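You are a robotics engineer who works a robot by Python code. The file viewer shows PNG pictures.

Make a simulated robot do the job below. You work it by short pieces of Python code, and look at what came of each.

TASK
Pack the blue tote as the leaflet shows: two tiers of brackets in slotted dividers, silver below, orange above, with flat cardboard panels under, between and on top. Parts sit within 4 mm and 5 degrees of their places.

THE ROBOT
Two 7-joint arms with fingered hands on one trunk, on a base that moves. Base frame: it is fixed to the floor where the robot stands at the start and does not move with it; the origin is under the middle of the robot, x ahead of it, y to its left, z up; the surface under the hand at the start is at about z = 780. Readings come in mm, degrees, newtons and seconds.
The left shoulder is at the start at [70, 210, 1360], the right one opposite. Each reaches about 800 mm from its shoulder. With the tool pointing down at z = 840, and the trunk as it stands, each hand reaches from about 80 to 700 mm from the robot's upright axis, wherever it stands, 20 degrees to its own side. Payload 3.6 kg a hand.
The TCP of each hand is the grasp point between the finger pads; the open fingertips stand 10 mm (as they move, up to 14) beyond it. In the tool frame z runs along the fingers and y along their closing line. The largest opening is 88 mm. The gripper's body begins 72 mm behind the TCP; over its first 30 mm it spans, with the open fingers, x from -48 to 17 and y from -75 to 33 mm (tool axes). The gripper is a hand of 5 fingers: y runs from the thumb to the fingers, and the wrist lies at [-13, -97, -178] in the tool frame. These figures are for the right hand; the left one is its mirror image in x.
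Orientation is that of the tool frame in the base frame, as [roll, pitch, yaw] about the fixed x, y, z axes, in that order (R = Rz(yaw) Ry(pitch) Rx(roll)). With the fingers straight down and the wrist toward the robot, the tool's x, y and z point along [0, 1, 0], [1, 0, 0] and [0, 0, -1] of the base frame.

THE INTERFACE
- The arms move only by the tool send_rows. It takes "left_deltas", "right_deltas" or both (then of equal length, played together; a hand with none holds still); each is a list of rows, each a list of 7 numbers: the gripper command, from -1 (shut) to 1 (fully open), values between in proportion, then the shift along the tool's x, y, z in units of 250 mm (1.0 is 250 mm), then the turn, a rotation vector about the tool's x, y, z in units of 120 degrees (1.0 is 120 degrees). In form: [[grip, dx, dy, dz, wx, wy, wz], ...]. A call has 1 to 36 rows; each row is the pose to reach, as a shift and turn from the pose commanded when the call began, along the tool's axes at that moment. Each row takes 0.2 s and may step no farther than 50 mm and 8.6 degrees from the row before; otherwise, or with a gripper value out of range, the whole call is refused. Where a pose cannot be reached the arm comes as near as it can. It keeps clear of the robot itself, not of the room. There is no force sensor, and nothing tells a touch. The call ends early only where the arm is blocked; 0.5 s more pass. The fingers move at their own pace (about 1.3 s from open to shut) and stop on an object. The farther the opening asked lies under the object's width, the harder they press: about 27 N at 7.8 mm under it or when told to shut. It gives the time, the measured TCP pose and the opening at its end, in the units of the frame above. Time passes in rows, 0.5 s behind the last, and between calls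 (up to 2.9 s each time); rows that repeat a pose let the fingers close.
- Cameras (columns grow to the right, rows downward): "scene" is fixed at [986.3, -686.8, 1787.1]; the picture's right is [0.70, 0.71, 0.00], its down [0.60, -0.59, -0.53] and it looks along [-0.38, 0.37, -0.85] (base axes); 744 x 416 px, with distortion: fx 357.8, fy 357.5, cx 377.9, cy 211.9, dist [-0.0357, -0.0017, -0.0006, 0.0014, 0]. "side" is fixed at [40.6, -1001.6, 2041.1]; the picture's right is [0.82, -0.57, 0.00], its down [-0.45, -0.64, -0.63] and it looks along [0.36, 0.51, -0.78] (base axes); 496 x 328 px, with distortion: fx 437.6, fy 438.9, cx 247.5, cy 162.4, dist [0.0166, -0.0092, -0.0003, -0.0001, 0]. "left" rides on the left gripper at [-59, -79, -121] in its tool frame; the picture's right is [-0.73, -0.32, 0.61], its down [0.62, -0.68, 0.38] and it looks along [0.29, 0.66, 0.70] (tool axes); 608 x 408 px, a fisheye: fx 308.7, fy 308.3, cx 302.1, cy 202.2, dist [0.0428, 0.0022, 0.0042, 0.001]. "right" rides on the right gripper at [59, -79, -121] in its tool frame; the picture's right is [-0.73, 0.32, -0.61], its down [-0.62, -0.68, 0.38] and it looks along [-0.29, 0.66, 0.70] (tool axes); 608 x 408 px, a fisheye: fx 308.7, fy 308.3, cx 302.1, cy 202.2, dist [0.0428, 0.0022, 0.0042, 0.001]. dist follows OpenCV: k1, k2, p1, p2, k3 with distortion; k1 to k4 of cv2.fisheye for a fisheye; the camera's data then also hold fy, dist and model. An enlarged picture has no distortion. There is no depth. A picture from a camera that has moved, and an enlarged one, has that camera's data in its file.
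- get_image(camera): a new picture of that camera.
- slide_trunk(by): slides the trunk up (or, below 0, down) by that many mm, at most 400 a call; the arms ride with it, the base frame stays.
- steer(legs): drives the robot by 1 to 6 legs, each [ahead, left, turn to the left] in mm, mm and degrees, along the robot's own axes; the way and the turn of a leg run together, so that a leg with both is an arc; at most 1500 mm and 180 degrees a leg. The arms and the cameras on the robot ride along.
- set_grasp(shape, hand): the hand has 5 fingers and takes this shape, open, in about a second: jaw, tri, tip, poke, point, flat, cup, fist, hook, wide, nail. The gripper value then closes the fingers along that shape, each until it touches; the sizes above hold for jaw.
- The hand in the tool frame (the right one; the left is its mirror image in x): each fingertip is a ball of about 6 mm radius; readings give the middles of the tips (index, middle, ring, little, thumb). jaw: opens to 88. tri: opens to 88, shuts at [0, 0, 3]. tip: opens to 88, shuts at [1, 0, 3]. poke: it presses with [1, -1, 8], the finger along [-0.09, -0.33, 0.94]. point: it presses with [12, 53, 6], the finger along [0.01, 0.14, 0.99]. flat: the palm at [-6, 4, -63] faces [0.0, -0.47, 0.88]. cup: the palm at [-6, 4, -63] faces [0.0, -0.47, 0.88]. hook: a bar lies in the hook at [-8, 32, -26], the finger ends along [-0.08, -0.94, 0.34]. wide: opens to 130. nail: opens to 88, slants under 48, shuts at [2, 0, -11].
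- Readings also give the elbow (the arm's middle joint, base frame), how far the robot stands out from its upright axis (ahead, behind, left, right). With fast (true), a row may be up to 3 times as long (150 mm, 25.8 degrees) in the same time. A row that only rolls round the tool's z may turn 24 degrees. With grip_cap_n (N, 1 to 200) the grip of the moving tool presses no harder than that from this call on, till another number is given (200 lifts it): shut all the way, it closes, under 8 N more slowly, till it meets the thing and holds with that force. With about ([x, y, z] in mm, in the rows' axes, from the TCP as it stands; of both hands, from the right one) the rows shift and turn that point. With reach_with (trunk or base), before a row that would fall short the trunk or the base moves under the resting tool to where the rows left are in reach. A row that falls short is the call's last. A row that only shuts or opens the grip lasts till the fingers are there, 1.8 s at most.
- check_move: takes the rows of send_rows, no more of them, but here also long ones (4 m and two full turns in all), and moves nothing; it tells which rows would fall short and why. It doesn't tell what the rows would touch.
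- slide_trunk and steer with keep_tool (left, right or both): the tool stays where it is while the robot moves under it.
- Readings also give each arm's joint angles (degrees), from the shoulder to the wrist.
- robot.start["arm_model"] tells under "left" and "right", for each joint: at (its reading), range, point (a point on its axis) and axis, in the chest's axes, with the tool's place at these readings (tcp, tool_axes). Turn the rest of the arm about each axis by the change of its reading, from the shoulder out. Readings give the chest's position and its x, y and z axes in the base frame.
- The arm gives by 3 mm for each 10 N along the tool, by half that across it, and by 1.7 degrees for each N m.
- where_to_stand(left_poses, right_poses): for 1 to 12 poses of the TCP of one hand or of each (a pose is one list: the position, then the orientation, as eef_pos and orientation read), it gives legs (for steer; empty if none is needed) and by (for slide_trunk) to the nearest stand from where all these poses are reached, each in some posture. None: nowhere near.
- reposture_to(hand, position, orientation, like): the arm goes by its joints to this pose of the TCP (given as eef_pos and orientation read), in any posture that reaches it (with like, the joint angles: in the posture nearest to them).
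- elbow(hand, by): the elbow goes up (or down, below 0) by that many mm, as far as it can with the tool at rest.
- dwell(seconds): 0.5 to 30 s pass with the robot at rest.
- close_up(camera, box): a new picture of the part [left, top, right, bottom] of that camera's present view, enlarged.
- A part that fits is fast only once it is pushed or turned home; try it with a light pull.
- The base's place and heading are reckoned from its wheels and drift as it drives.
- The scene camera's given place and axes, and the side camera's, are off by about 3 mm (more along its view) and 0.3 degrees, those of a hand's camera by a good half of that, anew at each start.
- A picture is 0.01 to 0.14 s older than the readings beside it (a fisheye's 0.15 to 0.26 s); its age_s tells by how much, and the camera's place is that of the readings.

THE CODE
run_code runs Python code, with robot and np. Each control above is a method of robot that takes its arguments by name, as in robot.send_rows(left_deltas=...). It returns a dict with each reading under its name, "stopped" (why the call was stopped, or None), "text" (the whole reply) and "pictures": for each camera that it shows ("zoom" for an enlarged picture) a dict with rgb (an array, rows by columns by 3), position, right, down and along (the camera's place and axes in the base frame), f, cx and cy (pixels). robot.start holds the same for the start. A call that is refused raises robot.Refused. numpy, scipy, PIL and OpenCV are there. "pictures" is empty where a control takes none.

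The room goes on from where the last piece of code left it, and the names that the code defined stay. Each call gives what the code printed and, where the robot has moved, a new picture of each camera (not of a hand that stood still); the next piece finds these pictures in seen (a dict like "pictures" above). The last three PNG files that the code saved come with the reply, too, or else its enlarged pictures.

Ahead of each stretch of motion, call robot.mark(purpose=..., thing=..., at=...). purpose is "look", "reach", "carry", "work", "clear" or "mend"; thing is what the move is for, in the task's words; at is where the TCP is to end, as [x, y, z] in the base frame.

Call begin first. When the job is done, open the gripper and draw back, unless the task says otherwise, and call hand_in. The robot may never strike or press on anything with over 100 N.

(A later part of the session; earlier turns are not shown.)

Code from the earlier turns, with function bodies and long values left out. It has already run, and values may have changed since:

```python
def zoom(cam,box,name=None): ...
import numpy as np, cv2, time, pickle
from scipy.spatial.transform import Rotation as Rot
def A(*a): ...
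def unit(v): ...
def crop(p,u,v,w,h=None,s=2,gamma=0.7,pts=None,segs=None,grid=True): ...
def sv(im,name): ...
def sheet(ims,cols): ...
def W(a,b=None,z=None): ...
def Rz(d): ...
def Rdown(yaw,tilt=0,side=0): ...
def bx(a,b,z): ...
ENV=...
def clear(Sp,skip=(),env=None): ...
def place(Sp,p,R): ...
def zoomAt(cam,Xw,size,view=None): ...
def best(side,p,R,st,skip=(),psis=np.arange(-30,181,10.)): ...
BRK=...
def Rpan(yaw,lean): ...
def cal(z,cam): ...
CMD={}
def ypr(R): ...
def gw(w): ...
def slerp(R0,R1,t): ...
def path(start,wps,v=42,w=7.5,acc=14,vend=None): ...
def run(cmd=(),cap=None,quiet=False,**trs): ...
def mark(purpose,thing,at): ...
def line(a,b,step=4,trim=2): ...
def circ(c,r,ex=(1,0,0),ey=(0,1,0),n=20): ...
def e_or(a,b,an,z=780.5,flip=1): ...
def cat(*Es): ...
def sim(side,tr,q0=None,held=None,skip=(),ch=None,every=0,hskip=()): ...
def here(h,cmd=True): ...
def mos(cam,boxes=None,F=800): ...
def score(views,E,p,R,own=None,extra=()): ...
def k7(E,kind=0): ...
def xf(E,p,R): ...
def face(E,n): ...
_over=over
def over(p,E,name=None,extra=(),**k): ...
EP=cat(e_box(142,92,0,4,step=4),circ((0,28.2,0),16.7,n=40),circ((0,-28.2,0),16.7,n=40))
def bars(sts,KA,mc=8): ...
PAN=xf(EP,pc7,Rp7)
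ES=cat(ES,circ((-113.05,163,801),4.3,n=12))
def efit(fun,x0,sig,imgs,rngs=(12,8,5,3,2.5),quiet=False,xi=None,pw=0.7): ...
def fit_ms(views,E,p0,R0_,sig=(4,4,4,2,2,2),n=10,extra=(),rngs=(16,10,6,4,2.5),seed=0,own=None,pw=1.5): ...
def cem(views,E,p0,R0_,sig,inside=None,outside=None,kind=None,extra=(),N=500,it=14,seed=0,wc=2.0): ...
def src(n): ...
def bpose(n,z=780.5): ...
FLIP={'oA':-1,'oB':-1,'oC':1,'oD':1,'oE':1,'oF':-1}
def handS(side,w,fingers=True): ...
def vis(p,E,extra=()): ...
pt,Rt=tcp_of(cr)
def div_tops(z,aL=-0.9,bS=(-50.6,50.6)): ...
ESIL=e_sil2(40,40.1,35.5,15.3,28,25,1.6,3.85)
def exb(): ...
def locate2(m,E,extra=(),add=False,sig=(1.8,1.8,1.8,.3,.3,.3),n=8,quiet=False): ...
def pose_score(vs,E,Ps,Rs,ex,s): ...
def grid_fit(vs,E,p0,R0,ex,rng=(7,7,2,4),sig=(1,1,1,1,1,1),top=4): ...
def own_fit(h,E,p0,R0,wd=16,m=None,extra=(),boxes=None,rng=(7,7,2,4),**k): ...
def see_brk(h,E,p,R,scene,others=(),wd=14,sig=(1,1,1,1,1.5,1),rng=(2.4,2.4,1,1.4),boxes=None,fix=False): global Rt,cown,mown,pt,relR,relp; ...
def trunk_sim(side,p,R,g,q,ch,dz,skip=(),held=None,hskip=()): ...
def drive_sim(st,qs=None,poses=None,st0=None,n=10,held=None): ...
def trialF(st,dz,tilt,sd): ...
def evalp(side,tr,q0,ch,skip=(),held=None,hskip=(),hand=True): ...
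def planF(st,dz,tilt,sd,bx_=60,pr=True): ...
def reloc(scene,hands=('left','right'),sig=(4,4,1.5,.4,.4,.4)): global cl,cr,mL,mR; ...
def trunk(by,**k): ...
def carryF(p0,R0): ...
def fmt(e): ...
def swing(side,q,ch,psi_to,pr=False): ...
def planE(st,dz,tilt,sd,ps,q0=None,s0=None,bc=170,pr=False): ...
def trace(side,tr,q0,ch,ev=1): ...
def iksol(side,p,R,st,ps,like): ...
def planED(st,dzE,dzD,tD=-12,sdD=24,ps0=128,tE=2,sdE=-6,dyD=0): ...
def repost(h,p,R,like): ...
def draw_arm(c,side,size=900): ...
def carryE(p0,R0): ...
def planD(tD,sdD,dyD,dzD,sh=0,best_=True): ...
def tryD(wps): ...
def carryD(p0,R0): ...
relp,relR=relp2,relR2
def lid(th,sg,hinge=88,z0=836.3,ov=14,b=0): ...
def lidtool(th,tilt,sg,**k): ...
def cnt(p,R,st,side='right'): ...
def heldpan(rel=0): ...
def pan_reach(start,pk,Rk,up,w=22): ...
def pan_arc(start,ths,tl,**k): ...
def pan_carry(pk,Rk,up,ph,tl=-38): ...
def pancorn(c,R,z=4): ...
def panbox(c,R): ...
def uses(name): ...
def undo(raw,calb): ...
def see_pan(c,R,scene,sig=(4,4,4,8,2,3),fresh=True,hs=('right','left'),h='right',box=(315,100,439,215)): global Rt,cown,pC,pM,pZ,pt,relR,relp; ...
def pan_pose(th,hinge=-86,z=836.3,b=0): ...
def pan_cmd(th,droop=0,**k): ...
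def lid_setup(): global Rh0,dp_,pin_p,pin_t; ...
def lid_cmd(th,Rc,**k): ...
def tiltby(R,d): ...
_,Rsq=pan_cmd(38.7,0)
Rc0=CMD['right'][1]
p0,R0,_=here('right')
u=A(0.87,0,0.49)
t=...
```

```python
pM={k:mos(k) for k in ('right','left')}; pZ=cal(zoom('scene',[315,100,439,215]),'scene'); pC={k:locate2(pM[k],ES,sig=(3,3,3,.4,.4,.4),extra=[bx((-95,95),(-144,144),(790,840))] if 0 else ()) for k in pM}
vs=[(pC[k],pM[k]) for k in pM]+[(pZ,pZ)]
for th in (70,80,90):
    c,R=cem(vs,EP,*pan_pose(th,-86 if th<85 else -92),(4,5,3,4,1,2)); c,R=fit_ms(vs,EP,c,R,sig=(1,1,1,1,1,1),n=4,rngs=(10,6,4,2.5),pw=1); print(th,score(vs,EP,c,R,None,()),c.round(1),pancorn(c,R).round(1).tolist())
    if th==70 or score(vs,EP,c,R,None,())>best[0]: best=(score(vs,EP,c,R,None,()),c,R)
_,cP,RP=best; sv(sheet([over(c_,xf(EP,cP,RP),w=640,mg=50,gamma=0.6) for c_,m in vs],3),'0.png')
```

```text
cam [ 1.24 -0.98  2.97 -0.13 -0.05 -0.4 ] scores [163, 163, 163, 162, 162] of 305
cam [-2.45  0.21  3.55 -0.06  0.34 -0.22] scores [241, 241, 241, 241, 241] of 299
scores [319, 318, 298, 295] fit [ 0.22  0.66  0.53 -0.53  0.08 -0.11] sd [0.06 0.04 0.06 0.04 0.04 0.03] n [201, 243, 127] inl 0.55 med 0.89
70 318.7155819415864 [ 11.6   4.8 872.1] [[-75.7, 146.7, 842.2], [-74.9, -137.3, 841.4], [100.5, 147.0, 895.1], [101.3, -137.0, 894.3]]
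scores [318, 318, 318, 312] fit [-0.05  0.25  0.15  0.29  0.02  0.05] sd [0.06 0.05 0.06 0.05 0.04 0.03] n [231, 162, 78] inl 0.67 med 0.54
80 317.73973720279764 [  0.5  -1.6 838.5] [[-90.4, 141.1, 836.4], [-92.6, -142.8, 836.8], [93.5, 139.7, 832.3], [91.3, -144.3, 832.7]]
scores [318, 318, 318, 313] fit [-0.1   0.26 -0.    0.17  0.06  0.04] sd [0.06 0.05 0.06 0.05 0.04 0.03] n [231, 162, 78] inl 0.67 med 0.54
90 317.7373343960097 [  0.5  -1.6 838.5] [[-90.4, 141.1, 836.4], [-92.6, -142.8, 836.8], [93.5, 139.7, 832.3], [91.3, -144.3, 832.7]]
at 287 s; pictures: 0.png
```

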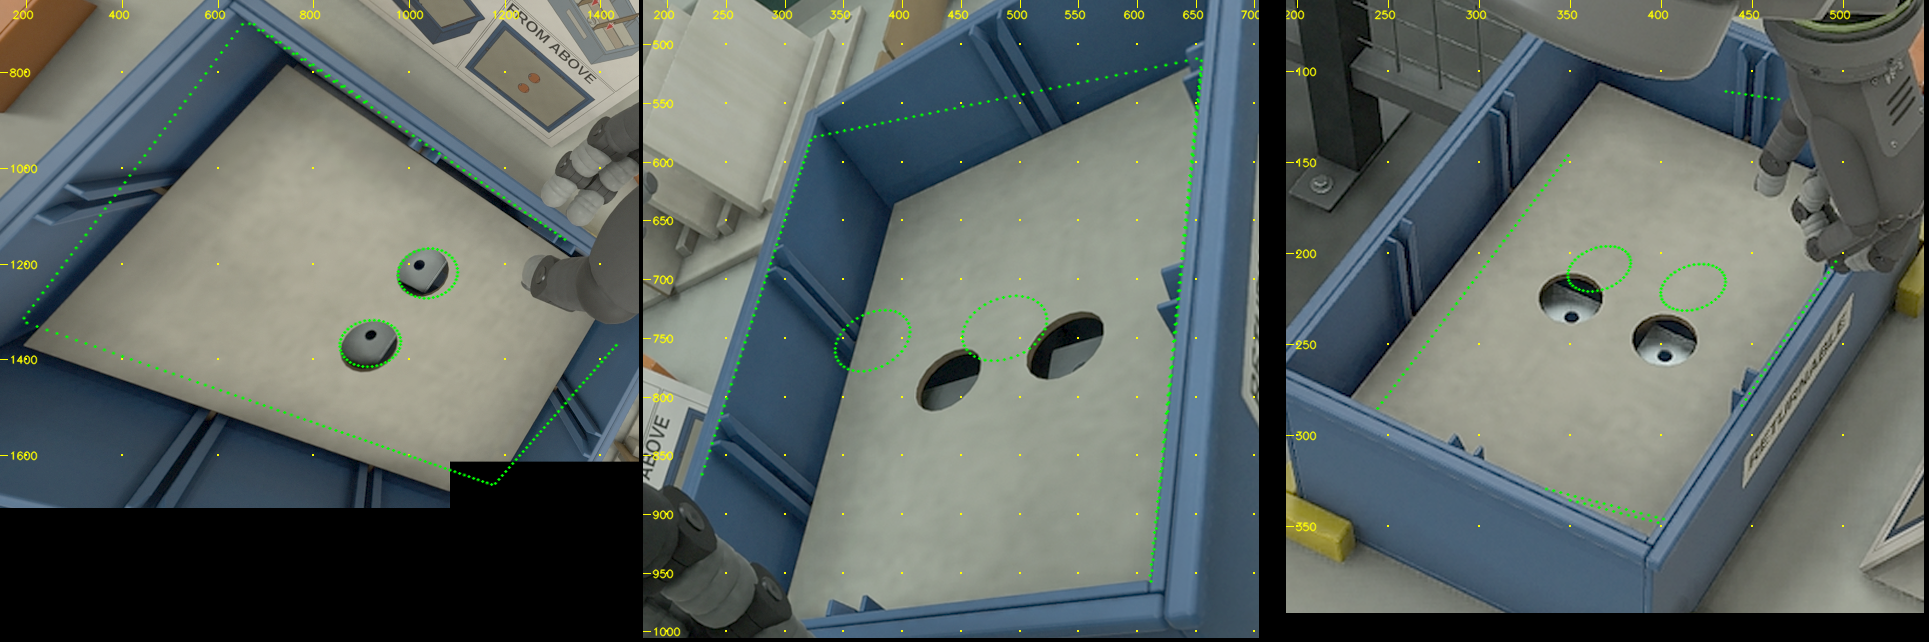

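```python
c,R=pan_pose(90,-92); c=c+A(0.3,-1,0)
for it in range(3):
    PAN2=xf(EP,c,R); sc_=cat(ES,PAN2); pb=[(c-A(0,0,24),A(141,91,22),R)]
    pC={k:locate2(pM[k],sc_,sig=(3,3,3,.4,.4,.4),extra=pb,n=10) for k in pM}; vs=[(pC[k],pM[k]) for k in pM]+[(pZ,pZ)]
    c,R=fit_ms(vs,EP,c,R,sig=(1,1,1,.5,.5,.5),n=4,rngs=(8,6,4,2.5),pw=1); print(c.round(1),pancorn(c,R).round(1).tolist())
cP2f,RP2f=c,R; PAN2=xf(EP,c,R)
sv(sheet([over(c_,cat(ES,PAN2),w=640,mg=10,gamma=0.6,extra=pb) if i<2 else over(c_,PAN2,w=640,mg=50,gamma=0.6) for i,(c_,m) in enumerate(vs)],3),'0.png')
print(len(ES),ES[:,2].round(0).tolist()[::12])
```

```text
cam [ 1.03 -1.98  3.73 -0.31 -0.15 -0.53] scores [332, 332, 332, 332, 332] of 586
cam [ 1.34 -0.06  2.24 -0.03 -0.52  0.1 ] scores [360, 360, 360, 360, 360] of 478
scores [409, 409, 409, 409] fit [-0.25  0.07  0.27  0.2  -0.04  0.36] sd [0.04 0.04 0.05 0.05 0.03 0.02] n [256, 162, 82] inl 0.89 med 0.39
[  0.4  -1.2 840. ] [[-90.7, 141.3, 836.2], [-92.5, -142.7, 836.5], [93.3, 140.2, 835.6], [91.5, -143.8, 835.8]]
cam [ 1.17 -1.54  3.46 -0.24 -0.13 -0.47] scores [399, 399, 399, 399, 399] of 586
cam [ 0.83 -0.08  2.38 -0.03 -0.41  0.07] scores [366, 366, 365, 365, 365] of 478
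scores [422, 422, 422, 422] fit [-0.02  0.03  0.08  0.04  0.01  0.02] sd [0.04 0.04 0.04 0.04 0.03 0.02] n [257, 162, 81] inl 0.89 med 0.28
[  0.4  -1.3 839.9] [[-90.7, 141.3, 836.2], [-92.6, -142.6, 836.4], [93.3, 140.1, 835.5], [91.4, -143.9, 835.6]]
cam [ 1.23 -1.38  3.39 -0.21 -0.12 -0.44] scores [403, 403, 403, 403, 403] of 586
cam [ 0.69 -0.06  2.41 -0.03 -0.39  0.07] scores [367, 367, 367, 367, 367] of 478
scores [423, 423, 423, 423] fit [-0.01  0.01  0.05  0.02  0.    0.01] sd [0.04 0.04 0.04 0.04 0.03 0.02] n [257, 162, 82] inl 0.88 med 0.28
[  0.4  -1.3 839.9] [[-90.6, 141.4, 836.2], [-92.6, -142.6, 836.4], [93.4, 140.1, 835.4], [91.4, -143.9, 835.6]]
501 [901.0, 901.0, 901.0, 901.0, 901.0, 901.0, 901.0, 901.0, 901.0, 901.0, 901.0, 901.0, 901.0, 901.0, 901.0, 901.0, 901.0, 901.0, 901.0, 901.0, 901.0, 814.0, 814.0, 814.0, 782.0, 814.0, 814.0, 814.0, 782.0, 782.0, 814.0, 814.0, 814.0, 782.0, 801.0, 801.0, 801.0, 787.0, 787.0, 783.0, 783.0, 801.0]
at 287 s; pictures: 0.png
```

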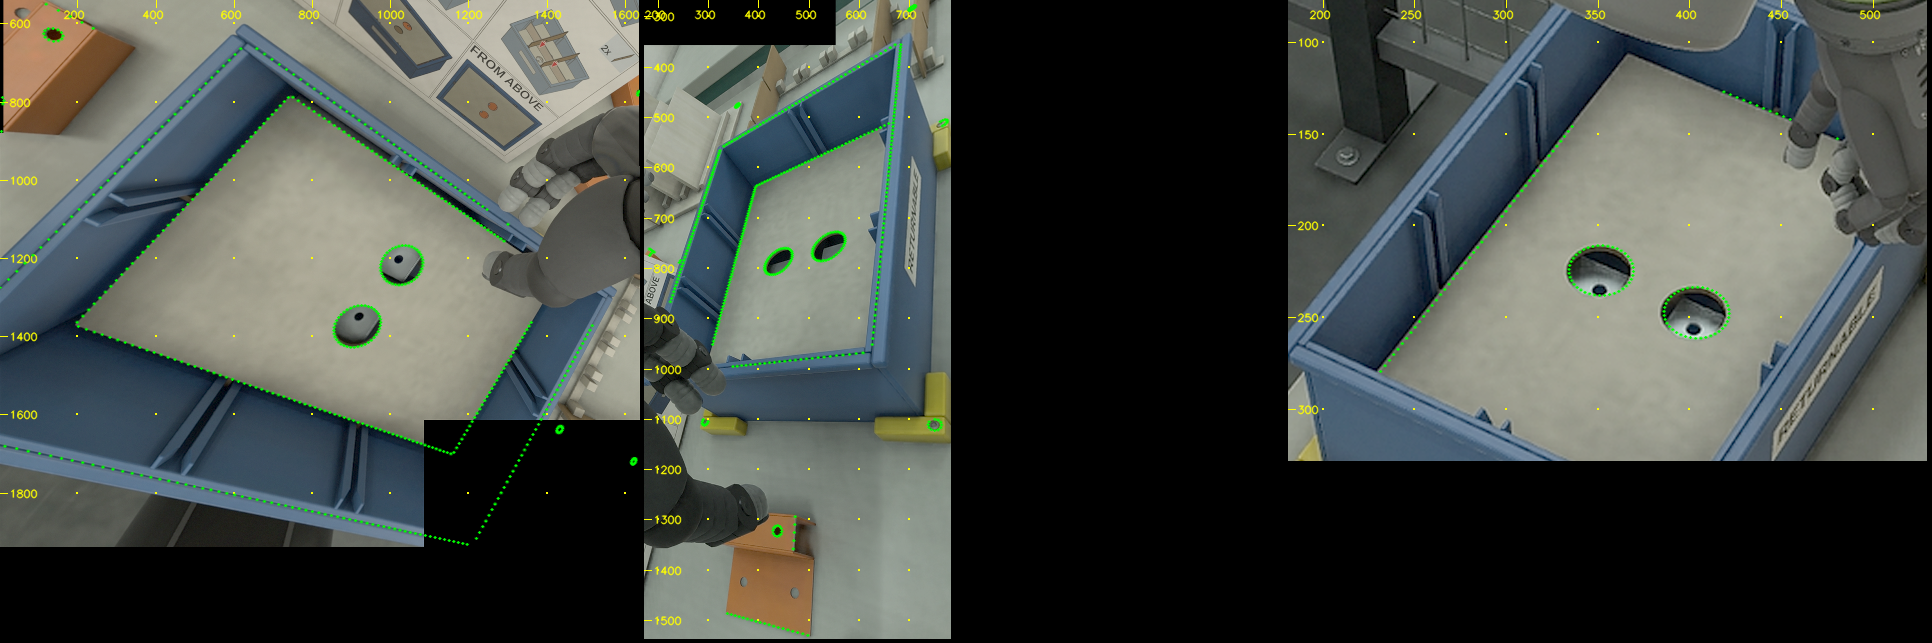

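```python
del ENV['pan2']; ENV1={k:ENV.pop(k) for k in list(ENV) if k in ('L1','S1','S2') or (k[0]=='s' and len(k)<=3)}
print(ENV['floor']); 
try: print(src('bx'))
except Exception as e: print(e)
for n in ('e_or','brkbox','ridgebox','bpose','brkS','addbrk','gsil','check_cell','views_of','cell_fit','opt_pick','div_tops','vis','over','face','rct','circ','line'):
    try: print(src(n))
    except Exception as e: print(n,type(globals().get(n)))
print(BRK,FLIP)
m=pM['left']; print(m['rgb'].shape)
sv(crop(pC['left'],A(17.5,280,800),70) if 0 else over(pC['left'],xf(e_or if isinstance(e_or,np.ndarray) else e_or(),*bpose('oC')),w=900,mg=60,gamma=0.6),'0.png')
```

```text
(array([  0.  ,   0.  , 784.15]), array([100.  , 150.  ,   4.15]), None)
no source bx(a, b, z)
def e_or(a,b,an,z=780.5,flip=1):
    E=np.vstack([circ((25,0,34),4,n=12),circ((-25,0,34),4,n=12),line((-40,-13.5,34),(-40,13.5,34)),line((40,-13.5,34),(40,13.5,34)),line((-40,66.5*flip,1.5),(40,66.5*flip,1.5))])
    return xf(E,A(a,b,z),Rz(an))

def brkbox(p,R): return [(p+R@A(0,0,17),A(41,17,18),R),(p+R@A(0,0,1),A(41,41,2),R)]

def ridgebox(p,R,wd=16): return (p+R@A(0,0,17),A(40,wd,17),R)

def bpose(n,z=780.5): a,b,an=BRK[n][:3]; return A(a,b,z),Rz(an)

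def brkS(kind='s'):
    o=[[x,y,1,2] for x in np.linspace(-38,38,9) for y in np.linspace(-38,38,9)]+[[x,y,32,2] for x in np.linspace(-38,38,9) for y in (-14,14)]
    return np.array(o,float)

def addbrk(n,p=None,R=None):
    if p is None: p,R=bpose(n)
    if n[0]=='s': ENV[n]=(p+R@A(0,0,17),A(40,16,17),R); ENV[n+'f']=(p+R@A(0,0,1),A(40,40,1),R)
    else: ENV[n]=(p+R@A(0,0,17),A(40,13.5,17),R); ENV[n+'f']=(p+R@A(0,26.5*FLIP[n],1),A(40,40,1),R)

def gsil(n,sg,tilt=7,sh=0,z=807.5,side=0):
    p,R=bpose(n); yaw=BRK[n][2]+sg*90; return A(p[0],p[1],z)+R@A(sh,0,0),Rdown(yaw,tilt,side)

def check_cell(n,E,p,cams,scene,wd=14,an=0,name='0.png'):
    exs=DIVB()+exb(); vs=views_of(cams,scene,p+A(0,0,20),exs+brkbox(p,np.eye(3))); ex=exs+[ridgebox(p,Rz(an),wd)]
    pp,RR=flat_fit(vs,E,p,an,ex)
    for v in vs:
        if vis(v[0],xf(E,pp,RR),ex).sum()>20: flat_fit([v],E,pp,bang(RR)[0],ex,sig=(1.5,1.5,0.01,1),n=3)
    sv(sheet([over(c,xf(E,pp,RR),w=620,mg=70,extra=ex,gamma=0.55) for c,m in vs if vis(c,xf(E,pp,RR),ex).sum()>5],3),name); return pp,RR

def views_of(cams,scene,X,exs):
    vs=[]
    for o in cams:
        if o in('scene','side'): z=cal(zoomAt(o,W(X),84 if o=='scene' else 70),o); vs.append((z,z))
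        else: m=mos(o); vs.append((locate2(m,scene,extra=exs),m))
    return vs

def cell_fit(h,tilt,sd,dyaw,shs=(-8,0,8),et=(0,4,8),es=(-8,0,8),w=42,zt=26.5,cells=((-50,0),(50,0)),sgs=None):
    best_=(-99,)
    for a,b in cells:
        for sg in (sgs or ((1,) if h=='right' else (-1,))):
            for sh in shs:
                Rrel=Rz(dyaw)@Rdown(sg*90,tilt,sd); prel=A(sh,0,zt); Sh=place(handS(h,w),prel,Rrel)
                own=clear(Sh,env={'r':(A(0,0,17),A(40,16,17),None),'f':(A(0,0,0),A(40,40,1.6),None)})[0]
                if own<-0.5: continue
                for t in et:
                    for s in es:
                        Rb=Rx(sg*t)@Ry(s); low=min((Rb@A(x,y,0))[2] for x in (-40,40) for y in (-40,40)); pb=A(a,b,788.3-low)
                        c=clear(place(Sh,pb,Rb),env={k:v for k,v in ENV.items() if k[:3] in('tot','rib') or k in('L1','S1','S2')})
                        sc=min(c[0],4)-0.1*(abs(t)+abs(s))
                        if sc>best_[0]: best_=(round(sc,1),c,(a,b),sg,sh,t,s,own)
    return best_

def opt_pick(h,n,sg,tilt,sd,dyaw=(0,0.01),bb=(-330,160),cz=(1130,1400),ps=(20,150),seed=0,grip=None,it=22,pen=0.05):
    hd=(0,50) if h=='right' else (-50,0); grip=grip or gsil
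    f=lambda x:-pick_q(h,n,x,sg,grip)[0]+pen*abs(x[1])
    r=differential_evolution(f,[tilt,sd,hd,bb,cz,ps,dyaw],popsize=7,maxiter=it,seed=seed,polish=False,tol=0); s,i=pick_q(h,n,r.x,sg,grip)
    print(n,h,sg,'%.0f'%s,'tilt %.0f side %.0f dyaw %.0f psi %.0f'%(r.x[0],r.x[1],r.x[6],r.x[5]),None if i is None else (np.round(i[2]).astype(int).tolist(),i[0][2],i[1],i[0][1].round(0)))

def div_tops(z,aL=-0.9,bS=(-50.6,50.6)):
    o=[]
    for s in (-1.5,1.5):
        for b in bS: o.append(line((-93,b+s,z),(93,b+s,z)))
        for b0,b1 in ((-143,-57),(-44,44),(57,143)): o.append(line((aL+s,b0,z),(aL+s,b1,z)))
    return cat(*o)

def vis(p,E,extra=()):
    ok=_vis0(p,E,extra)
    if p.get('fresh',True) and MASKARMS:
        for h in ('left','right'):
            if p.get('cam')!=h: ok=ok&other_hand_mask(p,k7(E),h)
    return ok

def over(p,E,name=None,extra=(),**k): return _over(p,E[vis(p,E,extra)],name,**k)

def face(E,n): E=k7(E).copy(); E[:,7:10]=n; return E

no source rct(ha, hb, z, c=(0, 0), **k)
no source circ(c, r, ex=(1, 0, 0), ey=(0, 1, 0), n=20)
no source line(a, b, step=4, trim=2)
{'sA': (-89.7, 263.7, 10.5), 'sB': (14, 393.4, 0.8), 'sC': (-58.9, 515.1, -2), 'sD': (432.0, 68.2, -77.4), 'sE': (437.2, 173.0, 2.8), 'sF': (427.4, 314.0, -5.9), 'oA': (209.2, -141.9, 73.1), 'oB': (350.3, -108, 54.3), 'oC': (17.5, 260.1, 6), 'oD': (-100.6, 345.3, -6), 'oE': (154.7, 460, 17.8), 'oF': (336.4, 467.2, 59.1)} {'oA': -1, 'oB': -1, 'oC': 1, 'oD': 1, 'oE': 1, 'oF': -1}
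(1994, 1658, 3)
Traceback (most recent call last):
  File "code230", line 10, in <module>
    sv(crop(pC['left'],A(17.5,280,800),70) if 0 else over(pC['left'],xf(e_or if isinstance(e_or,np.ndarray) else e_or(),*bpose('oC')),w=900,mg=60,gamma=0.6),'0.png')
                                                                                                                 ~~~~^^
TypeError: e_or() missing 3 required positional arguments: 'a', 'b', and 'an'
at 287 s; pictures: none, as the robot has not moved
```

```python
ENV['floor']=(A(0,0,810.3),A(100,150,30),None)
PAN1=PAN; PAN=xf(EP,A(0.4,-1.3,840.2),Rz(-0.37)@Rpan(0,90)); TIER=2
def orbox(p,R,grow=0): return [(p+R@A(0,0,17),A(41,14.5+grow,18),R),(p+R@A(0,26.5,1),A(41,41,2),R)]
zc=zoomAt('left',W(A(17.5,280,800)),150); zdd=zoomAt('left',W(A(-100,360,800)),150); za=zoomAt('scene',W(A(230,-145,800)),60); zb=zoomAt('scene',W(A(370,-120,800)),60)
sv(sheet([(255*(z['rgb']/255.)**0.6).astype(np.uint8) for z in (zc,zdd,za,zb)],2),'0.png')
```

```text
at 287 s; pictures: 0.png
```

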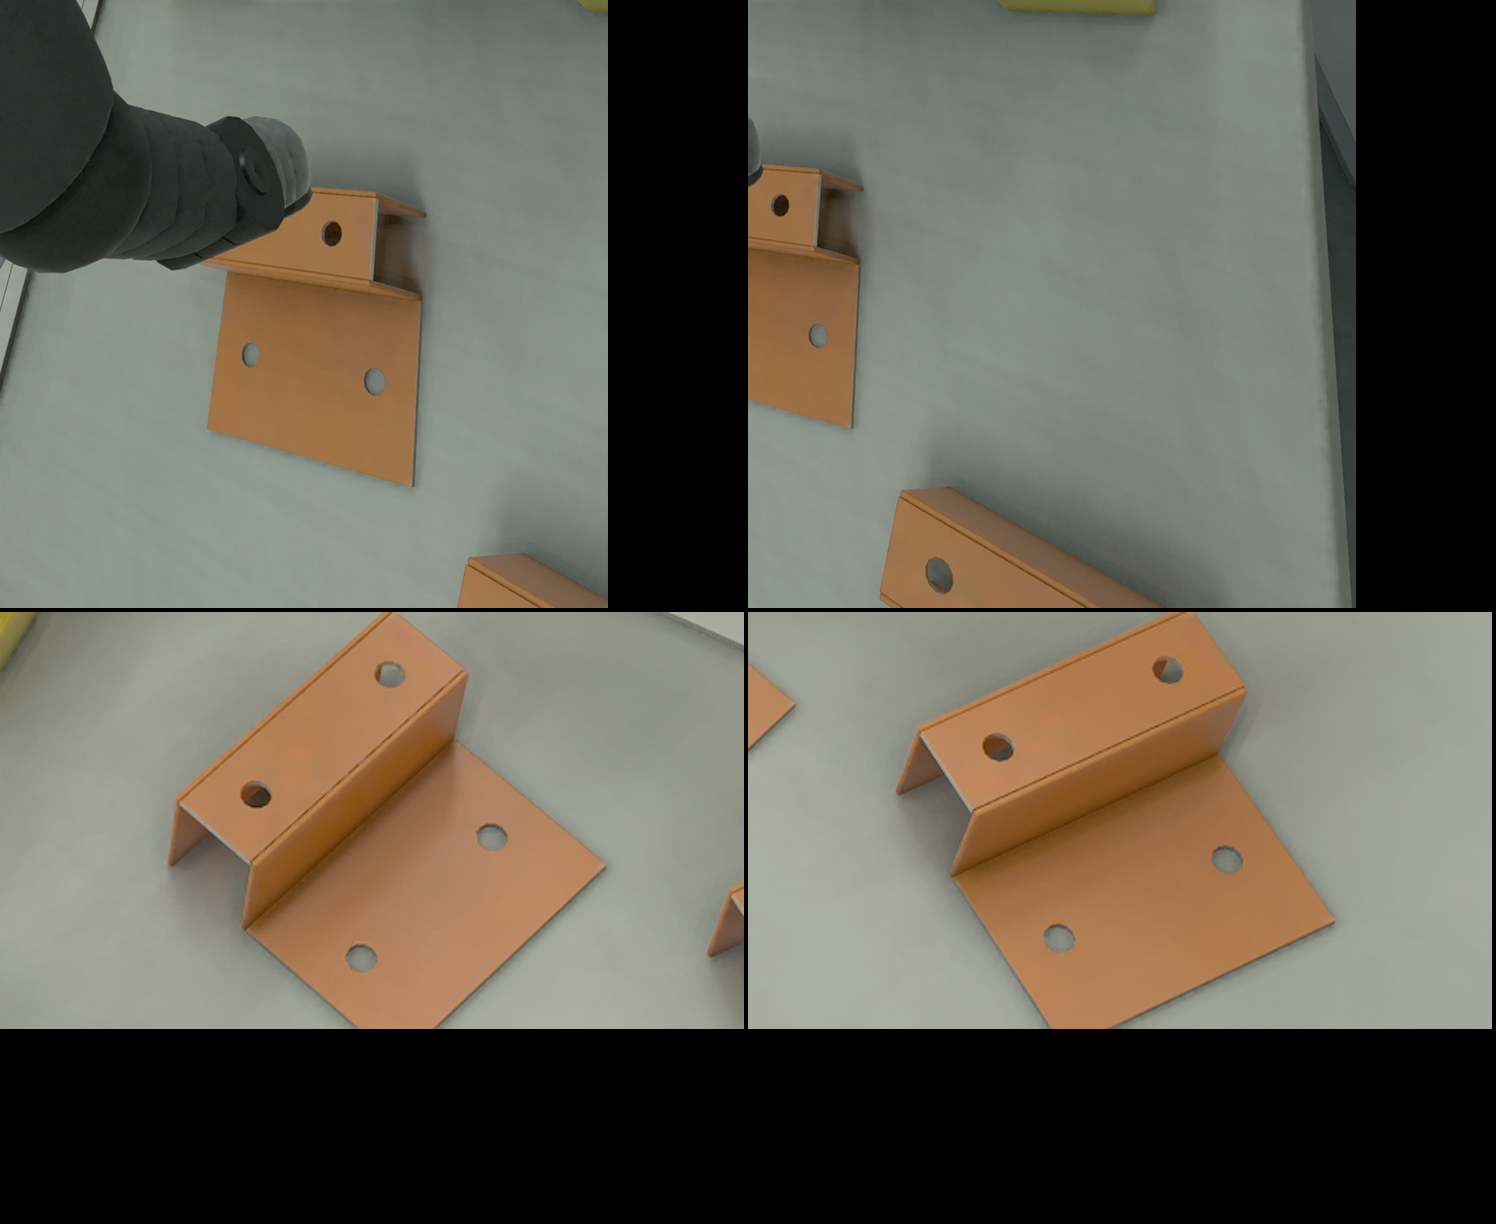

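```python
def eor(L=40,hw=13.5,H=34.5,F=66.5,hx=25,fy=42,fx=25,r=4,t=1.5):
    k=dict(step=3,trim=1.5); o=[face(circ((s*hx,0,H),r,n=14),(0,0,1)) for s in (1,-1)]+[face(circ((s*fx,fy,t),r,n=14),(0,0,1)) for s in (1,-1)]
    for s in (1,-1):
        o+=[k7(line((-L,s*hw,H-0.3),(L,s*hw,H-0.3),**k)),k7(line((s*L,-hw,H),(s*L,hw,H),**k)),k7(line((s*L,hw,t*0.7),(s*L,F,t*0.7),**k))]
        o+=[k7(line((s*L,hw-0.5,2),(s*L,hw-0.5,H-1),**k)),k7(line((s*L,-hw+0.5,1),(s*L,-hw+0.5,H-1),**k))]
    o+=[k7(line((-L,F,t*0.7),(L,F,t*0.7),**k)),face(line((-L,-hw,0),(L,-hw,0),**k),(0,-1,0)),face(line((-L,hw,t),(L,hw,t),**k),(0,1,0))]
    return cat(*o)
EOR=eor(); print(EOR.shape, ESIL.shape, k7(line((0,0,0),(10,0,0))).round(1))
def opose(n): 
    a,b,an=BRK[n]; return A(a,b,780.5),Rz(an if FLIP[n]>0 else an+180)
def orb(p,R,wd=12.5): return (p+R@A(0,0,17),A(38.5,wd,16),R)
za=cal(zoomAt('scene',W(A(225,-145,800)),72),'scene'); zb=cal(zoomAt('scene',W(A(368,-120,800)),72),'scene'); zA=cal(zoomAt('side',W(A(225,-145,800)),60),'side'); zB=cal(zoomAt('side',W(A(368,-120,800)),60),'side')
VO={'oA':[(za,za),(zA,zA)],'oB':[(zb,zb),(zB,zB)],'oC':[(pC['left'],pM['left'])],'oD':[(pC['left'],pM['left'])]}
sv(sheet([over(c,xf(EOR,*opose(n)),w=620,mg=40,extra=[orb(*opose(n))],gamma=0.6) for n in VO for c,m in VO[n]],3),'0.png')
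```

```text
(265, 10) (284, 10) [[2. 0. 0. 1. 0. 0. 0. 0. 0. 0.]
 [8. 0. 0. 1. 0. 0. 0. 0. 0. 0.]]
at 287 s; pictures: 0.png
```

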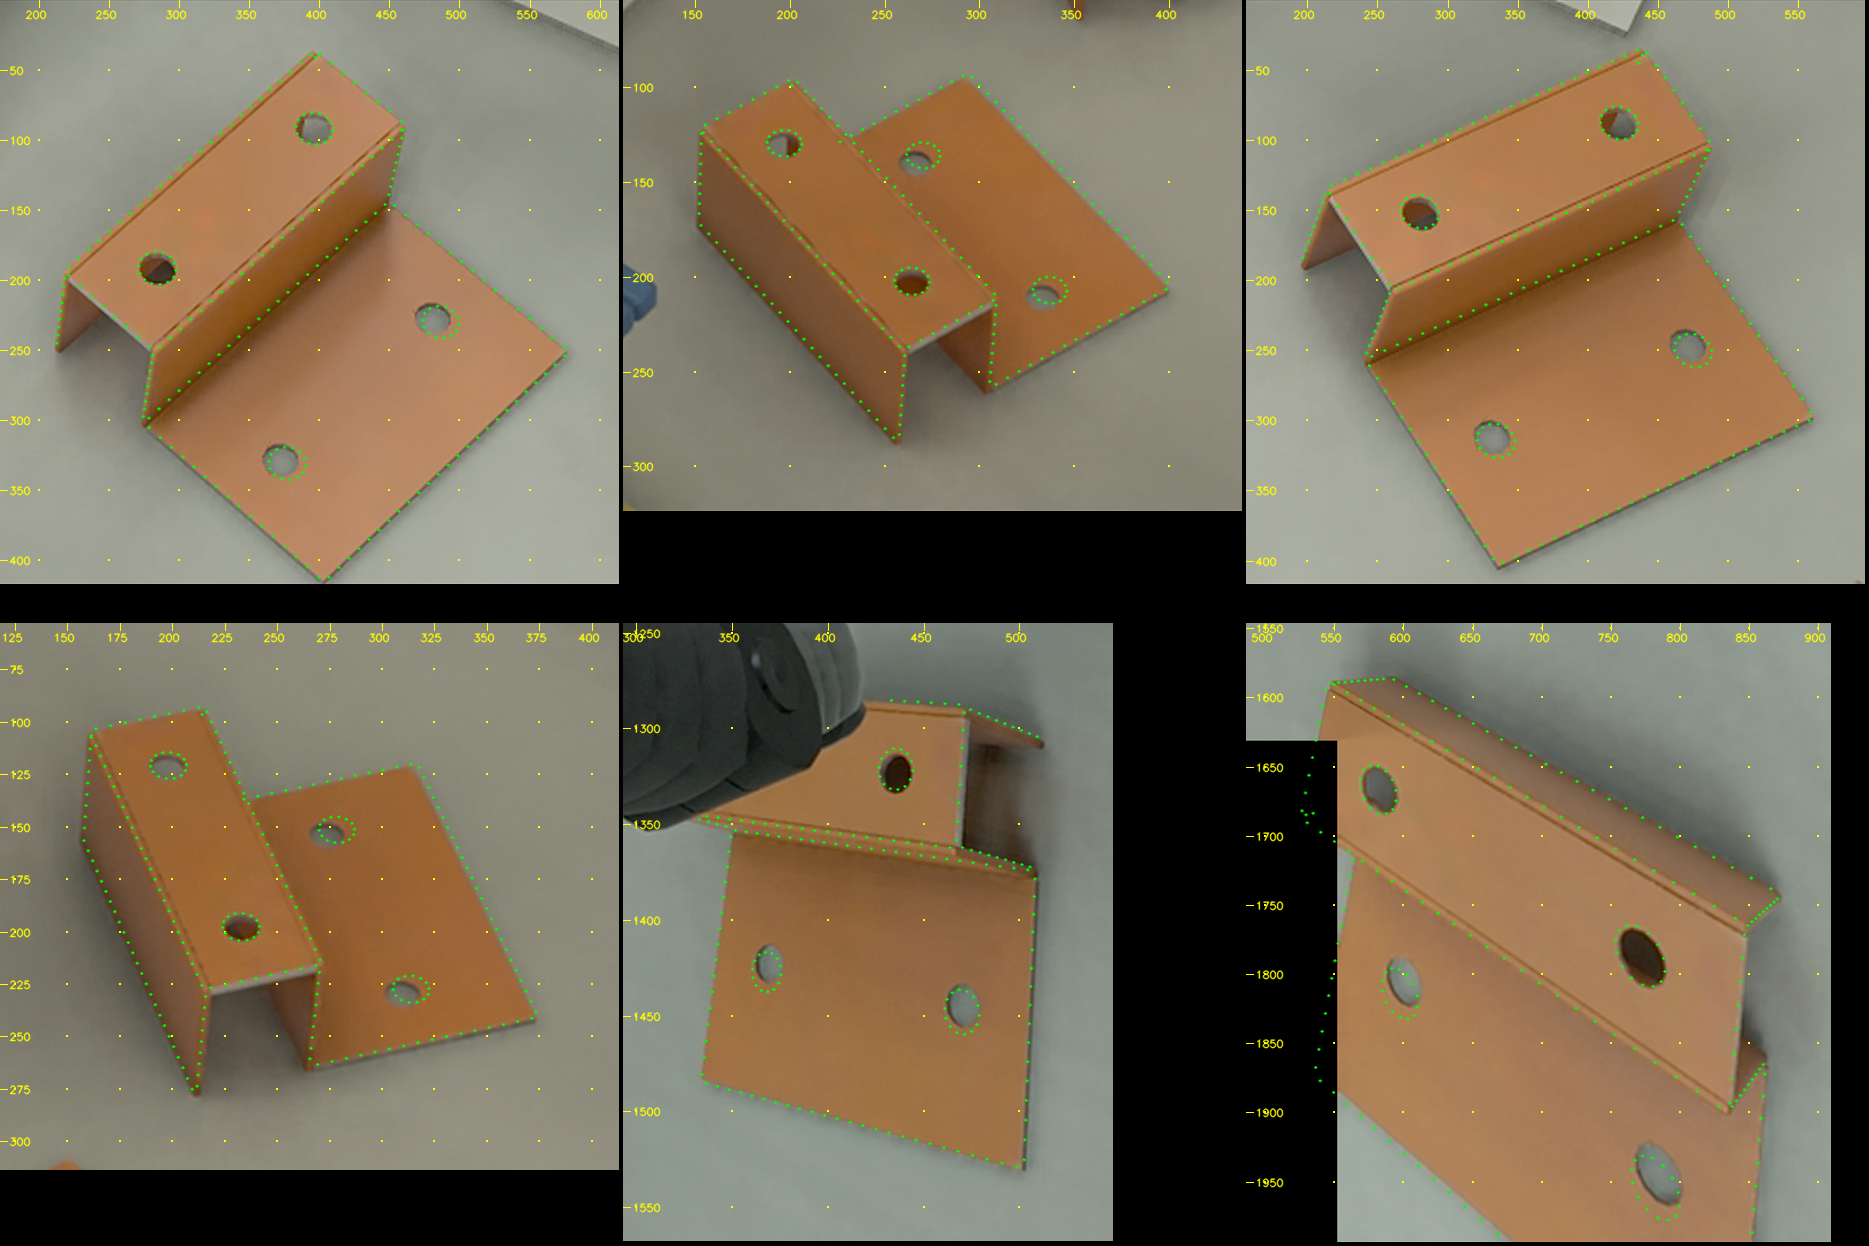

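```python
def ln(a,b,n,nr=(0,0,0)):
    a,b=A(*a),A(*b); t=np.linspace(0.06,0.94,n)[:,None]; return np.c_[a+(b-a)*t,np.tile(unit(b-a),(n,1)),np.zeros(n),np.tile(nr,(n,1))]
def eor(L=40,hw=13.5,H=34.5,F=66.5,hx=25,fy=40.5,fx=25,r=4,t=1.5):
    o=[face(circ((s*hx,0,H-0.3),r,n=14),(0,0,1)) for s in (1,-1)]+[face(circ((s*fx,fy,t-0.3),r,n=14),(0,0,1)) for s in (1,-1)]
    for s in (1,-1):
        o+=[ln((-L,s*(hw-0.2),H-0.3),(L,s*(hw-0.2),H-0.3),24),ln((s*L,-hw+1.5,H),(s*L,hw-1.5,H),8),ln((s*L,hw,t*0.6),(s*L,F,t*0.6),16)]
        o+=[ln((s*L,hw-0.7,2),(s*L,hw-0.7,H-1),8),ln((s*L,-hw+0.5,1),(s*L,-hw+0.5,H-1),8)]
    o+=[ln((-L,F,t*0.6),(L,F,t*0.6),24),ln((-L,-hw,0),(L,-hw,0),20,(0,-1,0)),ln((-L,hw,t),(L,hw,t),12,(0,1,0))]
    return cat(*o)
EOR=eor(); nom=A(40,13.5,34.5,66.5,25,40.5,25,4)
vl=[(n,c,m) for n in VO for c,m in VO[n]]; mk=[vis(c,xf(EOR,*opose(n)),[orb(*opose(n))]) for n,c,m in vl]
def f_(x):
    E=eor(*(nom+x[:8])); return [(c,xf(E[k],opose(n)[0]+A(x[8+4*i],x[9+4*i],x[11+4*i]),opose(n)[1]@Rz(x[10+4*i]))) for i,((n,c,m),k) in enumerate(zip(vl,mk))]
x=efit(f_,np.zeros(8+24),np.r_[[1]*8,[2,2,1,0.7]*6],[m for n,c,m in vl],(7,5,4,3,2.5),True,None,1.0)
print((nom+x[:8]).round(2)); print(x[8:].reshape(-1,4).round(1))
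sv(sheet([_over(c,E,None,w=620,mg=40,gamma=0.6) for c,E in f_(x)],3),'0.png')
```

```text
[39.95 13.9  35.16 66.02 24.98 40.07 24.96  3.82]
[[ 0.  -0.3  0.2 -0.2]
 [-0.9 -0.4  0.1 -0. ]
 [ 0.2 -0.6  0.4  0.1]
 [-0.8 -0.3  0.4 -0. ]
 [-0.3  0.5 -0.7 -0.3]
 [-0.4 -0.  -0.3 -0.2]]
at 287 s; pictures: 0.png
```

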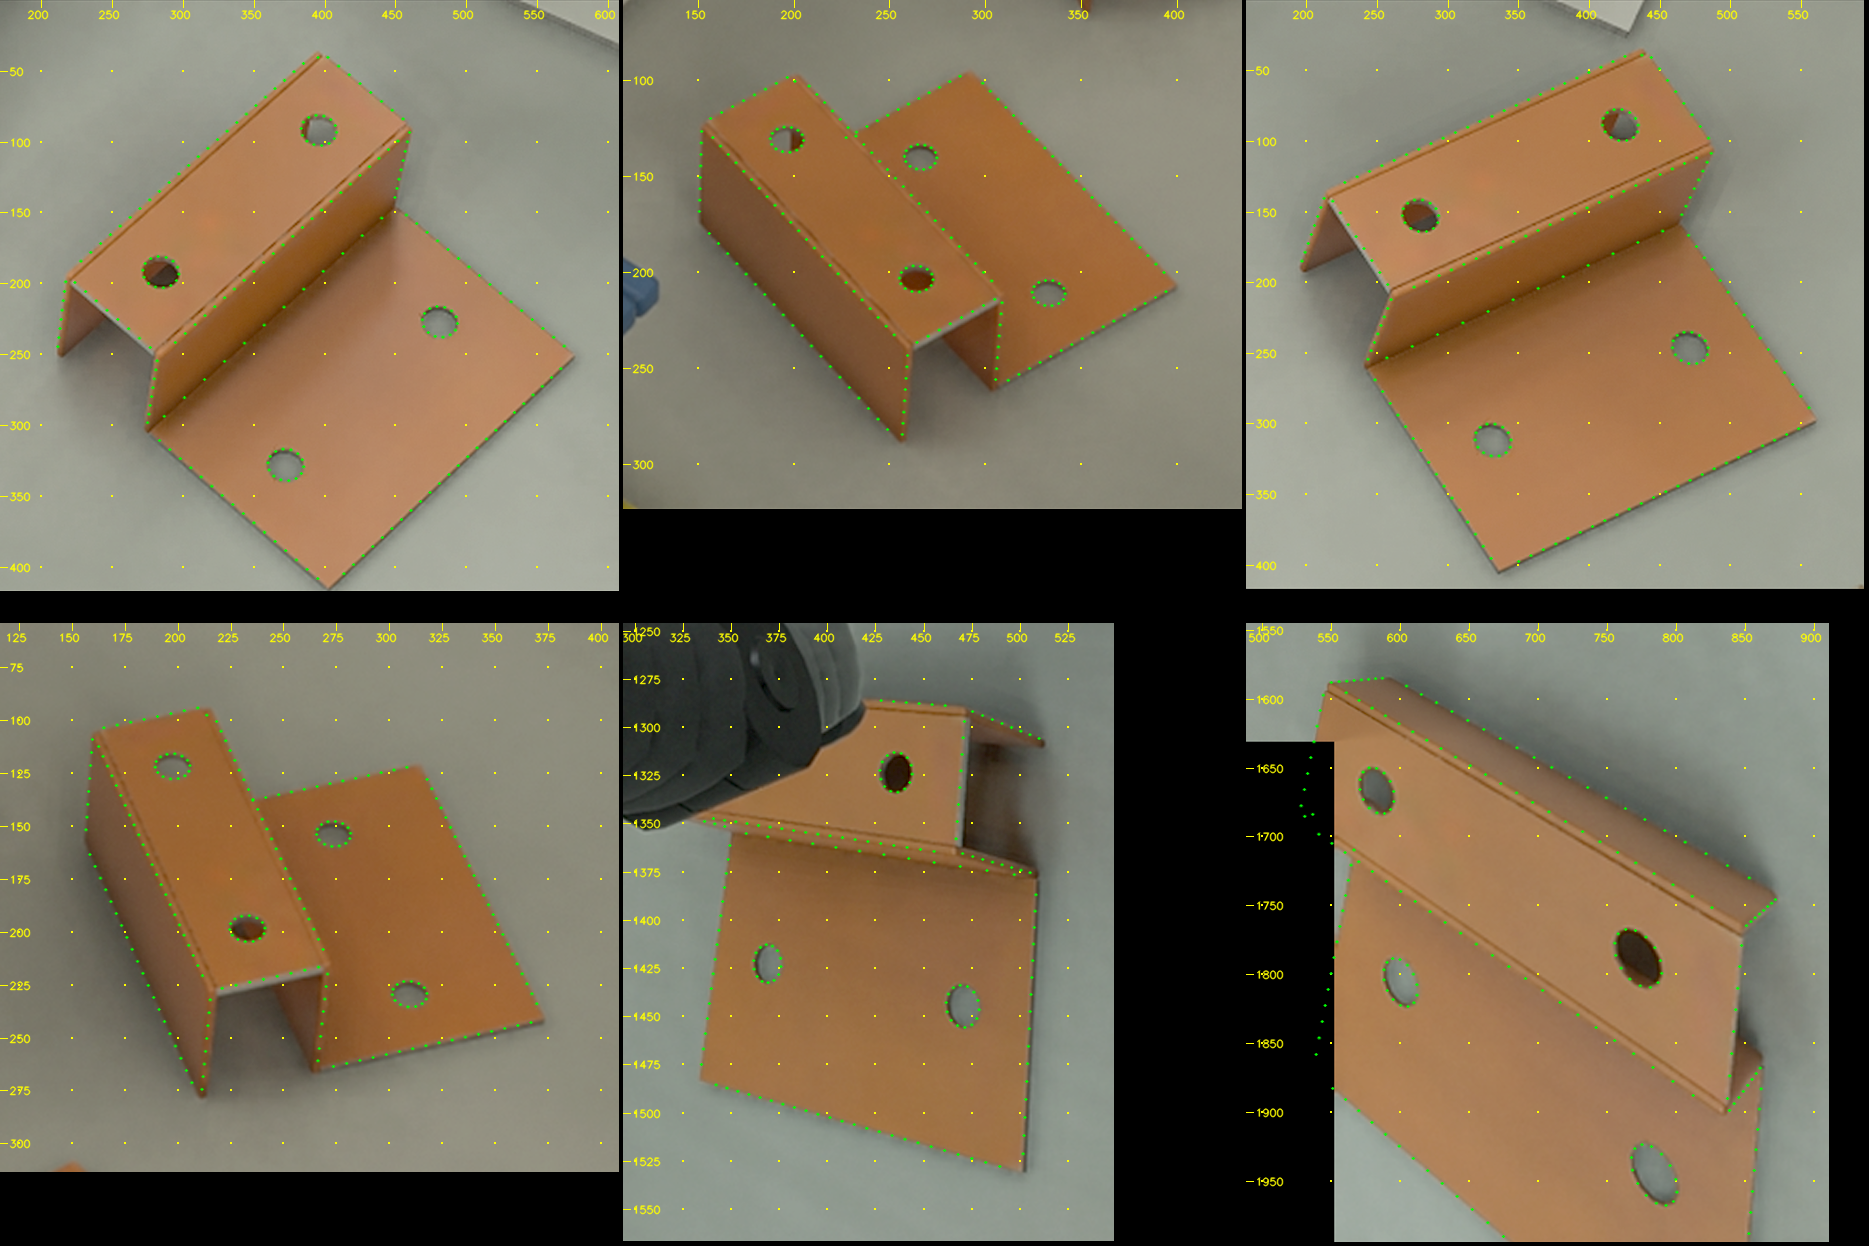

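```python
EOR=eor(40,13.9,35.1,66,25,40,25,3.85)
def orbox(p,R,grow=0): return [(p+R@A(0,0,17.5),A(41+grow,15+grow,18.5+grow),R),(p+R@A(0,26,1),A(41,41,2),R)]
FL2=840.2
env2={k:v for k,v in ENV.items() if k[:3] in ('tot','rib')}; env2.update(L2=bx((-2,1),(-148,148),(840,888.3)),S3=bx((-98,98),(49.1,52.1),(840,888.3)),S4=bx((-98,98),(-52.1,-49.1),(840,888.3)))
print({k:[np.round(x,1).tolist() for x in v[:2]] for k,v in env2.items()})
def skew(tl,zt=29,pen=1.0):
    """tool pose in the bracket frame, thumb on lip at height zt"""
    t=np.radians(-tl); th=A(0,-20+pen,zt); fi=A(0,20-pen,zt-(40-2*pen)*np.tan(t)); R=Rdown(90,tl); w=np.linalg.norm(th-fi)-12
    return (th+fi)/2-3*R[:,2],R,w
for h in ('right',):
  for tl in (-5,-10,-15,-20,-25):
    p,R,w=skew(tl); S=place(handS(h,w),p,R)
    print(h,tl,round(w,1),p.round(1),'own',clear(S,env={'r':(A(0,0,17.5),A(40,14,17.5),None),'f':(A(0,26,0),A(40,40,1.6),None)}),[clear(place(S,A(a,b-26+7,FL2),np.eye(3)),env=env2) for a in (-50.4,50.4) for b in (100.6,0,-100.6)])
```

```text
{'toteN': [[-106.0, 0.0, 840.5], [6.0, 162.0, 60.5]], 'toteF': [[106.0, 0.0, 840.5], [6.0, 162.0, 60.5]], 'toteL': [[0.0, 156.0, 840.5], [112.0, 6.0, 60.5]], 'toteR': [[0.0, -156.0, 840.5], [112.0, 6.0, 60.5]], 'ribL': [[0.0, 147.0, 840.5], [8.0, 3.0, 60.5]], 'ribR': [[0.0, -147.0, 840.5], [8.0, 3.0, 60.5]], 'rib1': [[97.0, 50.0, 840.5], [3.0, 8.0, 60.5]], 'rib2': [[97.0, -50.0, 840.5], [3.0, 8.0, 60.5]], 'rib3': [[-97.0, 50.0, 840.5], [3.0, 8.0, 60.5]], 'rib4': [[-97.0, -50.0, 840.5], [3.0, 8.0, 60.5]], 'L2': [[-0.5, 0.0, 864.2], [1.5, 148.0, 24.1]], 'S3': [[0.0, 50.6, 864.2], [98.0, 1.5, 24.1]], 'S4': [[0.0, -50.6, 864.2], [98.0, 1.5, 24.1]]}
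right -5 26.1 [ 0.   0.3 30.3] own (-2.5, 'r') [(-1.1, 'S3'), (-0.6, 'S4'), (-3.5, 'toteR'), (-1.1, 'S3'), (-0.6, 'S4'), (-3.5, 'toteR')]
right -10 26.6 [ 0.   0.5 28.6] own (-2.6, 'r') [(0.8, 'S3'), (1.4, 'S4'), (-0.5, 'toteR'), (0.8, 'S3'), (1.4, 'S4'), (-0.5, 'toteR')]
right -15 27.3 [ 0.   0.8 26.8] own (-2.6, 'r') [(2.7, 'S3'), (3.3, 'S4'), (2.5, 'toteR'), (2.7, 'S3'), (3.3, 'S4'), (2.5, 'toteR')]
right -20 28.4 [ 0.   1.  24.9] own (-2.6, 'r') [(4.0, 'S3'), (4.6, 'S4'), (4.9, 'toteR'), (4.0, 'S3'), (4.3, 'toteF'), (4.3, 'toteF')]
right -25 29.9 [ 0.   1.3 22.9] own (-3.0, 'r') [(4.0, 'S3'), (4.6, 'L2'), (4.6, 'L2'), (3.5, 'toteF'), (3.5, 'toteF'), (3.5, 'toteF')]
at 287 s; pictures: none, as the robot has not moved
```

```python
def gor(n,tl=-8,z=None,sh=0,side=0):
    p,R=opose(n); pk_,Rk_,w=skew(tl); return p+R@(pk_+A(sh,0,0)),R@Rdown(90,tl,side)
def gcell(a,b,tl=-20,dz=0,s=6):
    pk_,Rk_,w=skew(tl); return A(a,b-26+s,FL2+dz)+pk_,Rk_
KD=[('div6','right',A(151.5,-385.7,822),Rdown(0)),('Lhov','right',A(0,0,955),Rdown(0)),('Ldown','right',A(0,0,880),Rdown(0)),
 ('div2','right',A(-40.5,-404,822),Rdown(0)),('div1','right',A(-88.5,-404,822),Rdown(0)),('S+','right',A(20,50,960),Rdown(90)),('S-','right',A(20,-50,880),Rdown(90))]
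KD+=[(n,'right',*gor(n)) for n in ('oA','oB','oC','oD')]+[(n,'left',*gor(n)) for n in ('oC','oD')]
KD+=[('c%d,%d'%(a,b),'right',*gcell(a,b)) for a,b in ((50,100),(-50,100),(-50,-100),(50,-100))]+[('hov','right',*gcell(-50,-100,dz=110))]
bars([(-393,80,10,1400),(-370,80,10,1380),(-360,60,5,1380),(-380,90,20,1380),(-350,100,10,1380)],KD)
```

```text
(-393,80,10,1400)       (-370,80,10,1380)       (-360,60,5,1380)        (-380,90,20,1380)       (-350,100,10,1380)      
r div6      #@@@@@@@@@@@@@@oo@@@@.  #@@@@@@@@@@@@@@@o@@@..  #@@@@@@@@@@@####@@@@..  #@@@@@@@@@@@@@@@o@@@@@  #@@@@@@@@@@@@@@@o@@@@.  
r Lhov      ..######......##......  ..@@#.................  ..@@..................  ...####...............  ..####................  
r Ldown     ..@@@###########......  ..@@@@#########.......  ..@@@@####...##.......  ...#@@@#########......  ..@@@@@######.........  
r div2      @@@@@@@@@@@@@@@ooooooo  .@@@@@@@@@@@@@@@o@oooo  @@@@@@@@@@@@@@##@@@@@.  .@@@@@@@@@@@@@@@@@@ooo  .@@@@@@@@@@@@@@@@ooooo  
r div1      @@@@@@@@@@@@@@@o@ooooo  ...@@@@@@@@@@@@@oooooo  ..@@@@@@@@@@@@@#@@@@@@  ...@@@@@@@@@@@@@o@@ooo  ...@@@@@@@@@@@@@o@oooo  
r S+        ......@@@@@@@@@@@.....  .......@@@@@@@##......  ......@@@@@@@@##@.....  .......@@@@@@@@#......  .......@@@@@@@##......  
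r S-        ......@@@@@@@@@@o.....  .......@@@@@@@@@@.....  ......@@@@@@@@@@@.....  .......@@@@@@@@@@o....  .......@@@@@@@@@@.....  
r oA        #########@@@@@@@@@....  ##########@@@@@@@@....  #@########@@@@@@@@....  ##########@@@@@@@@@...  ##########@@@@@@@@....  
r oB        ......................  ......................  ......................  ......................  ......................  
r oC        .....@@@@@@@@@@@......  ...@@@@@@@@@@@@@......  ......@@@@@@@@........  .#@@@@@@@@@@@@@@@.....  ..@@@@@@@@@@@@@@......  
r oD        ......................  ......###@@@..........  ......................  ..######@@@@@@@.......  ..######@@@@@@........  
l oC        ............@@@@......  .............@oo......  .............ooo......  .............@@@......  .............ooo......  
l oD        .@@..........@oo......  ..@...........oo......  ...@..........oo......  .@............oo......  ..............o.......  
r c50,100   .....@@@@@@@@@@@@.....  ......@@@@@@@####.....  ......@@@@@@@####.....  ......@@@@@@@###@.....  ......@@@@@@@###@.....  
r c-50,100  .....@@@@@###@@@......  ......@@@###@@@@......  ......@@@###@@@@......  ......@@@###@@@@......  ......@@@###@@@@......  
r c-50,-100 .......@@@@@@@@@#.....  ........@@@@@@@##.....  .......#@@@@@@@#@.....  ........@@@@@@@@##....  ........@@@@@@@@#.....  
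r c50,-100  .......@@@@@@@@@@@....  ........@@@@@@@@@.....  ........@@@@@@@@@.....  ........@@@@@@@@@@....  ........@@@@@@@@@.....  
r hov       ..........@@@@@@......  ..........@@@@@#......  ..........@@@@##......  ..........@@@@@@##@#..  ..........@@@@@@......
at 287 s; pictures: none, as the robot has not moved
```

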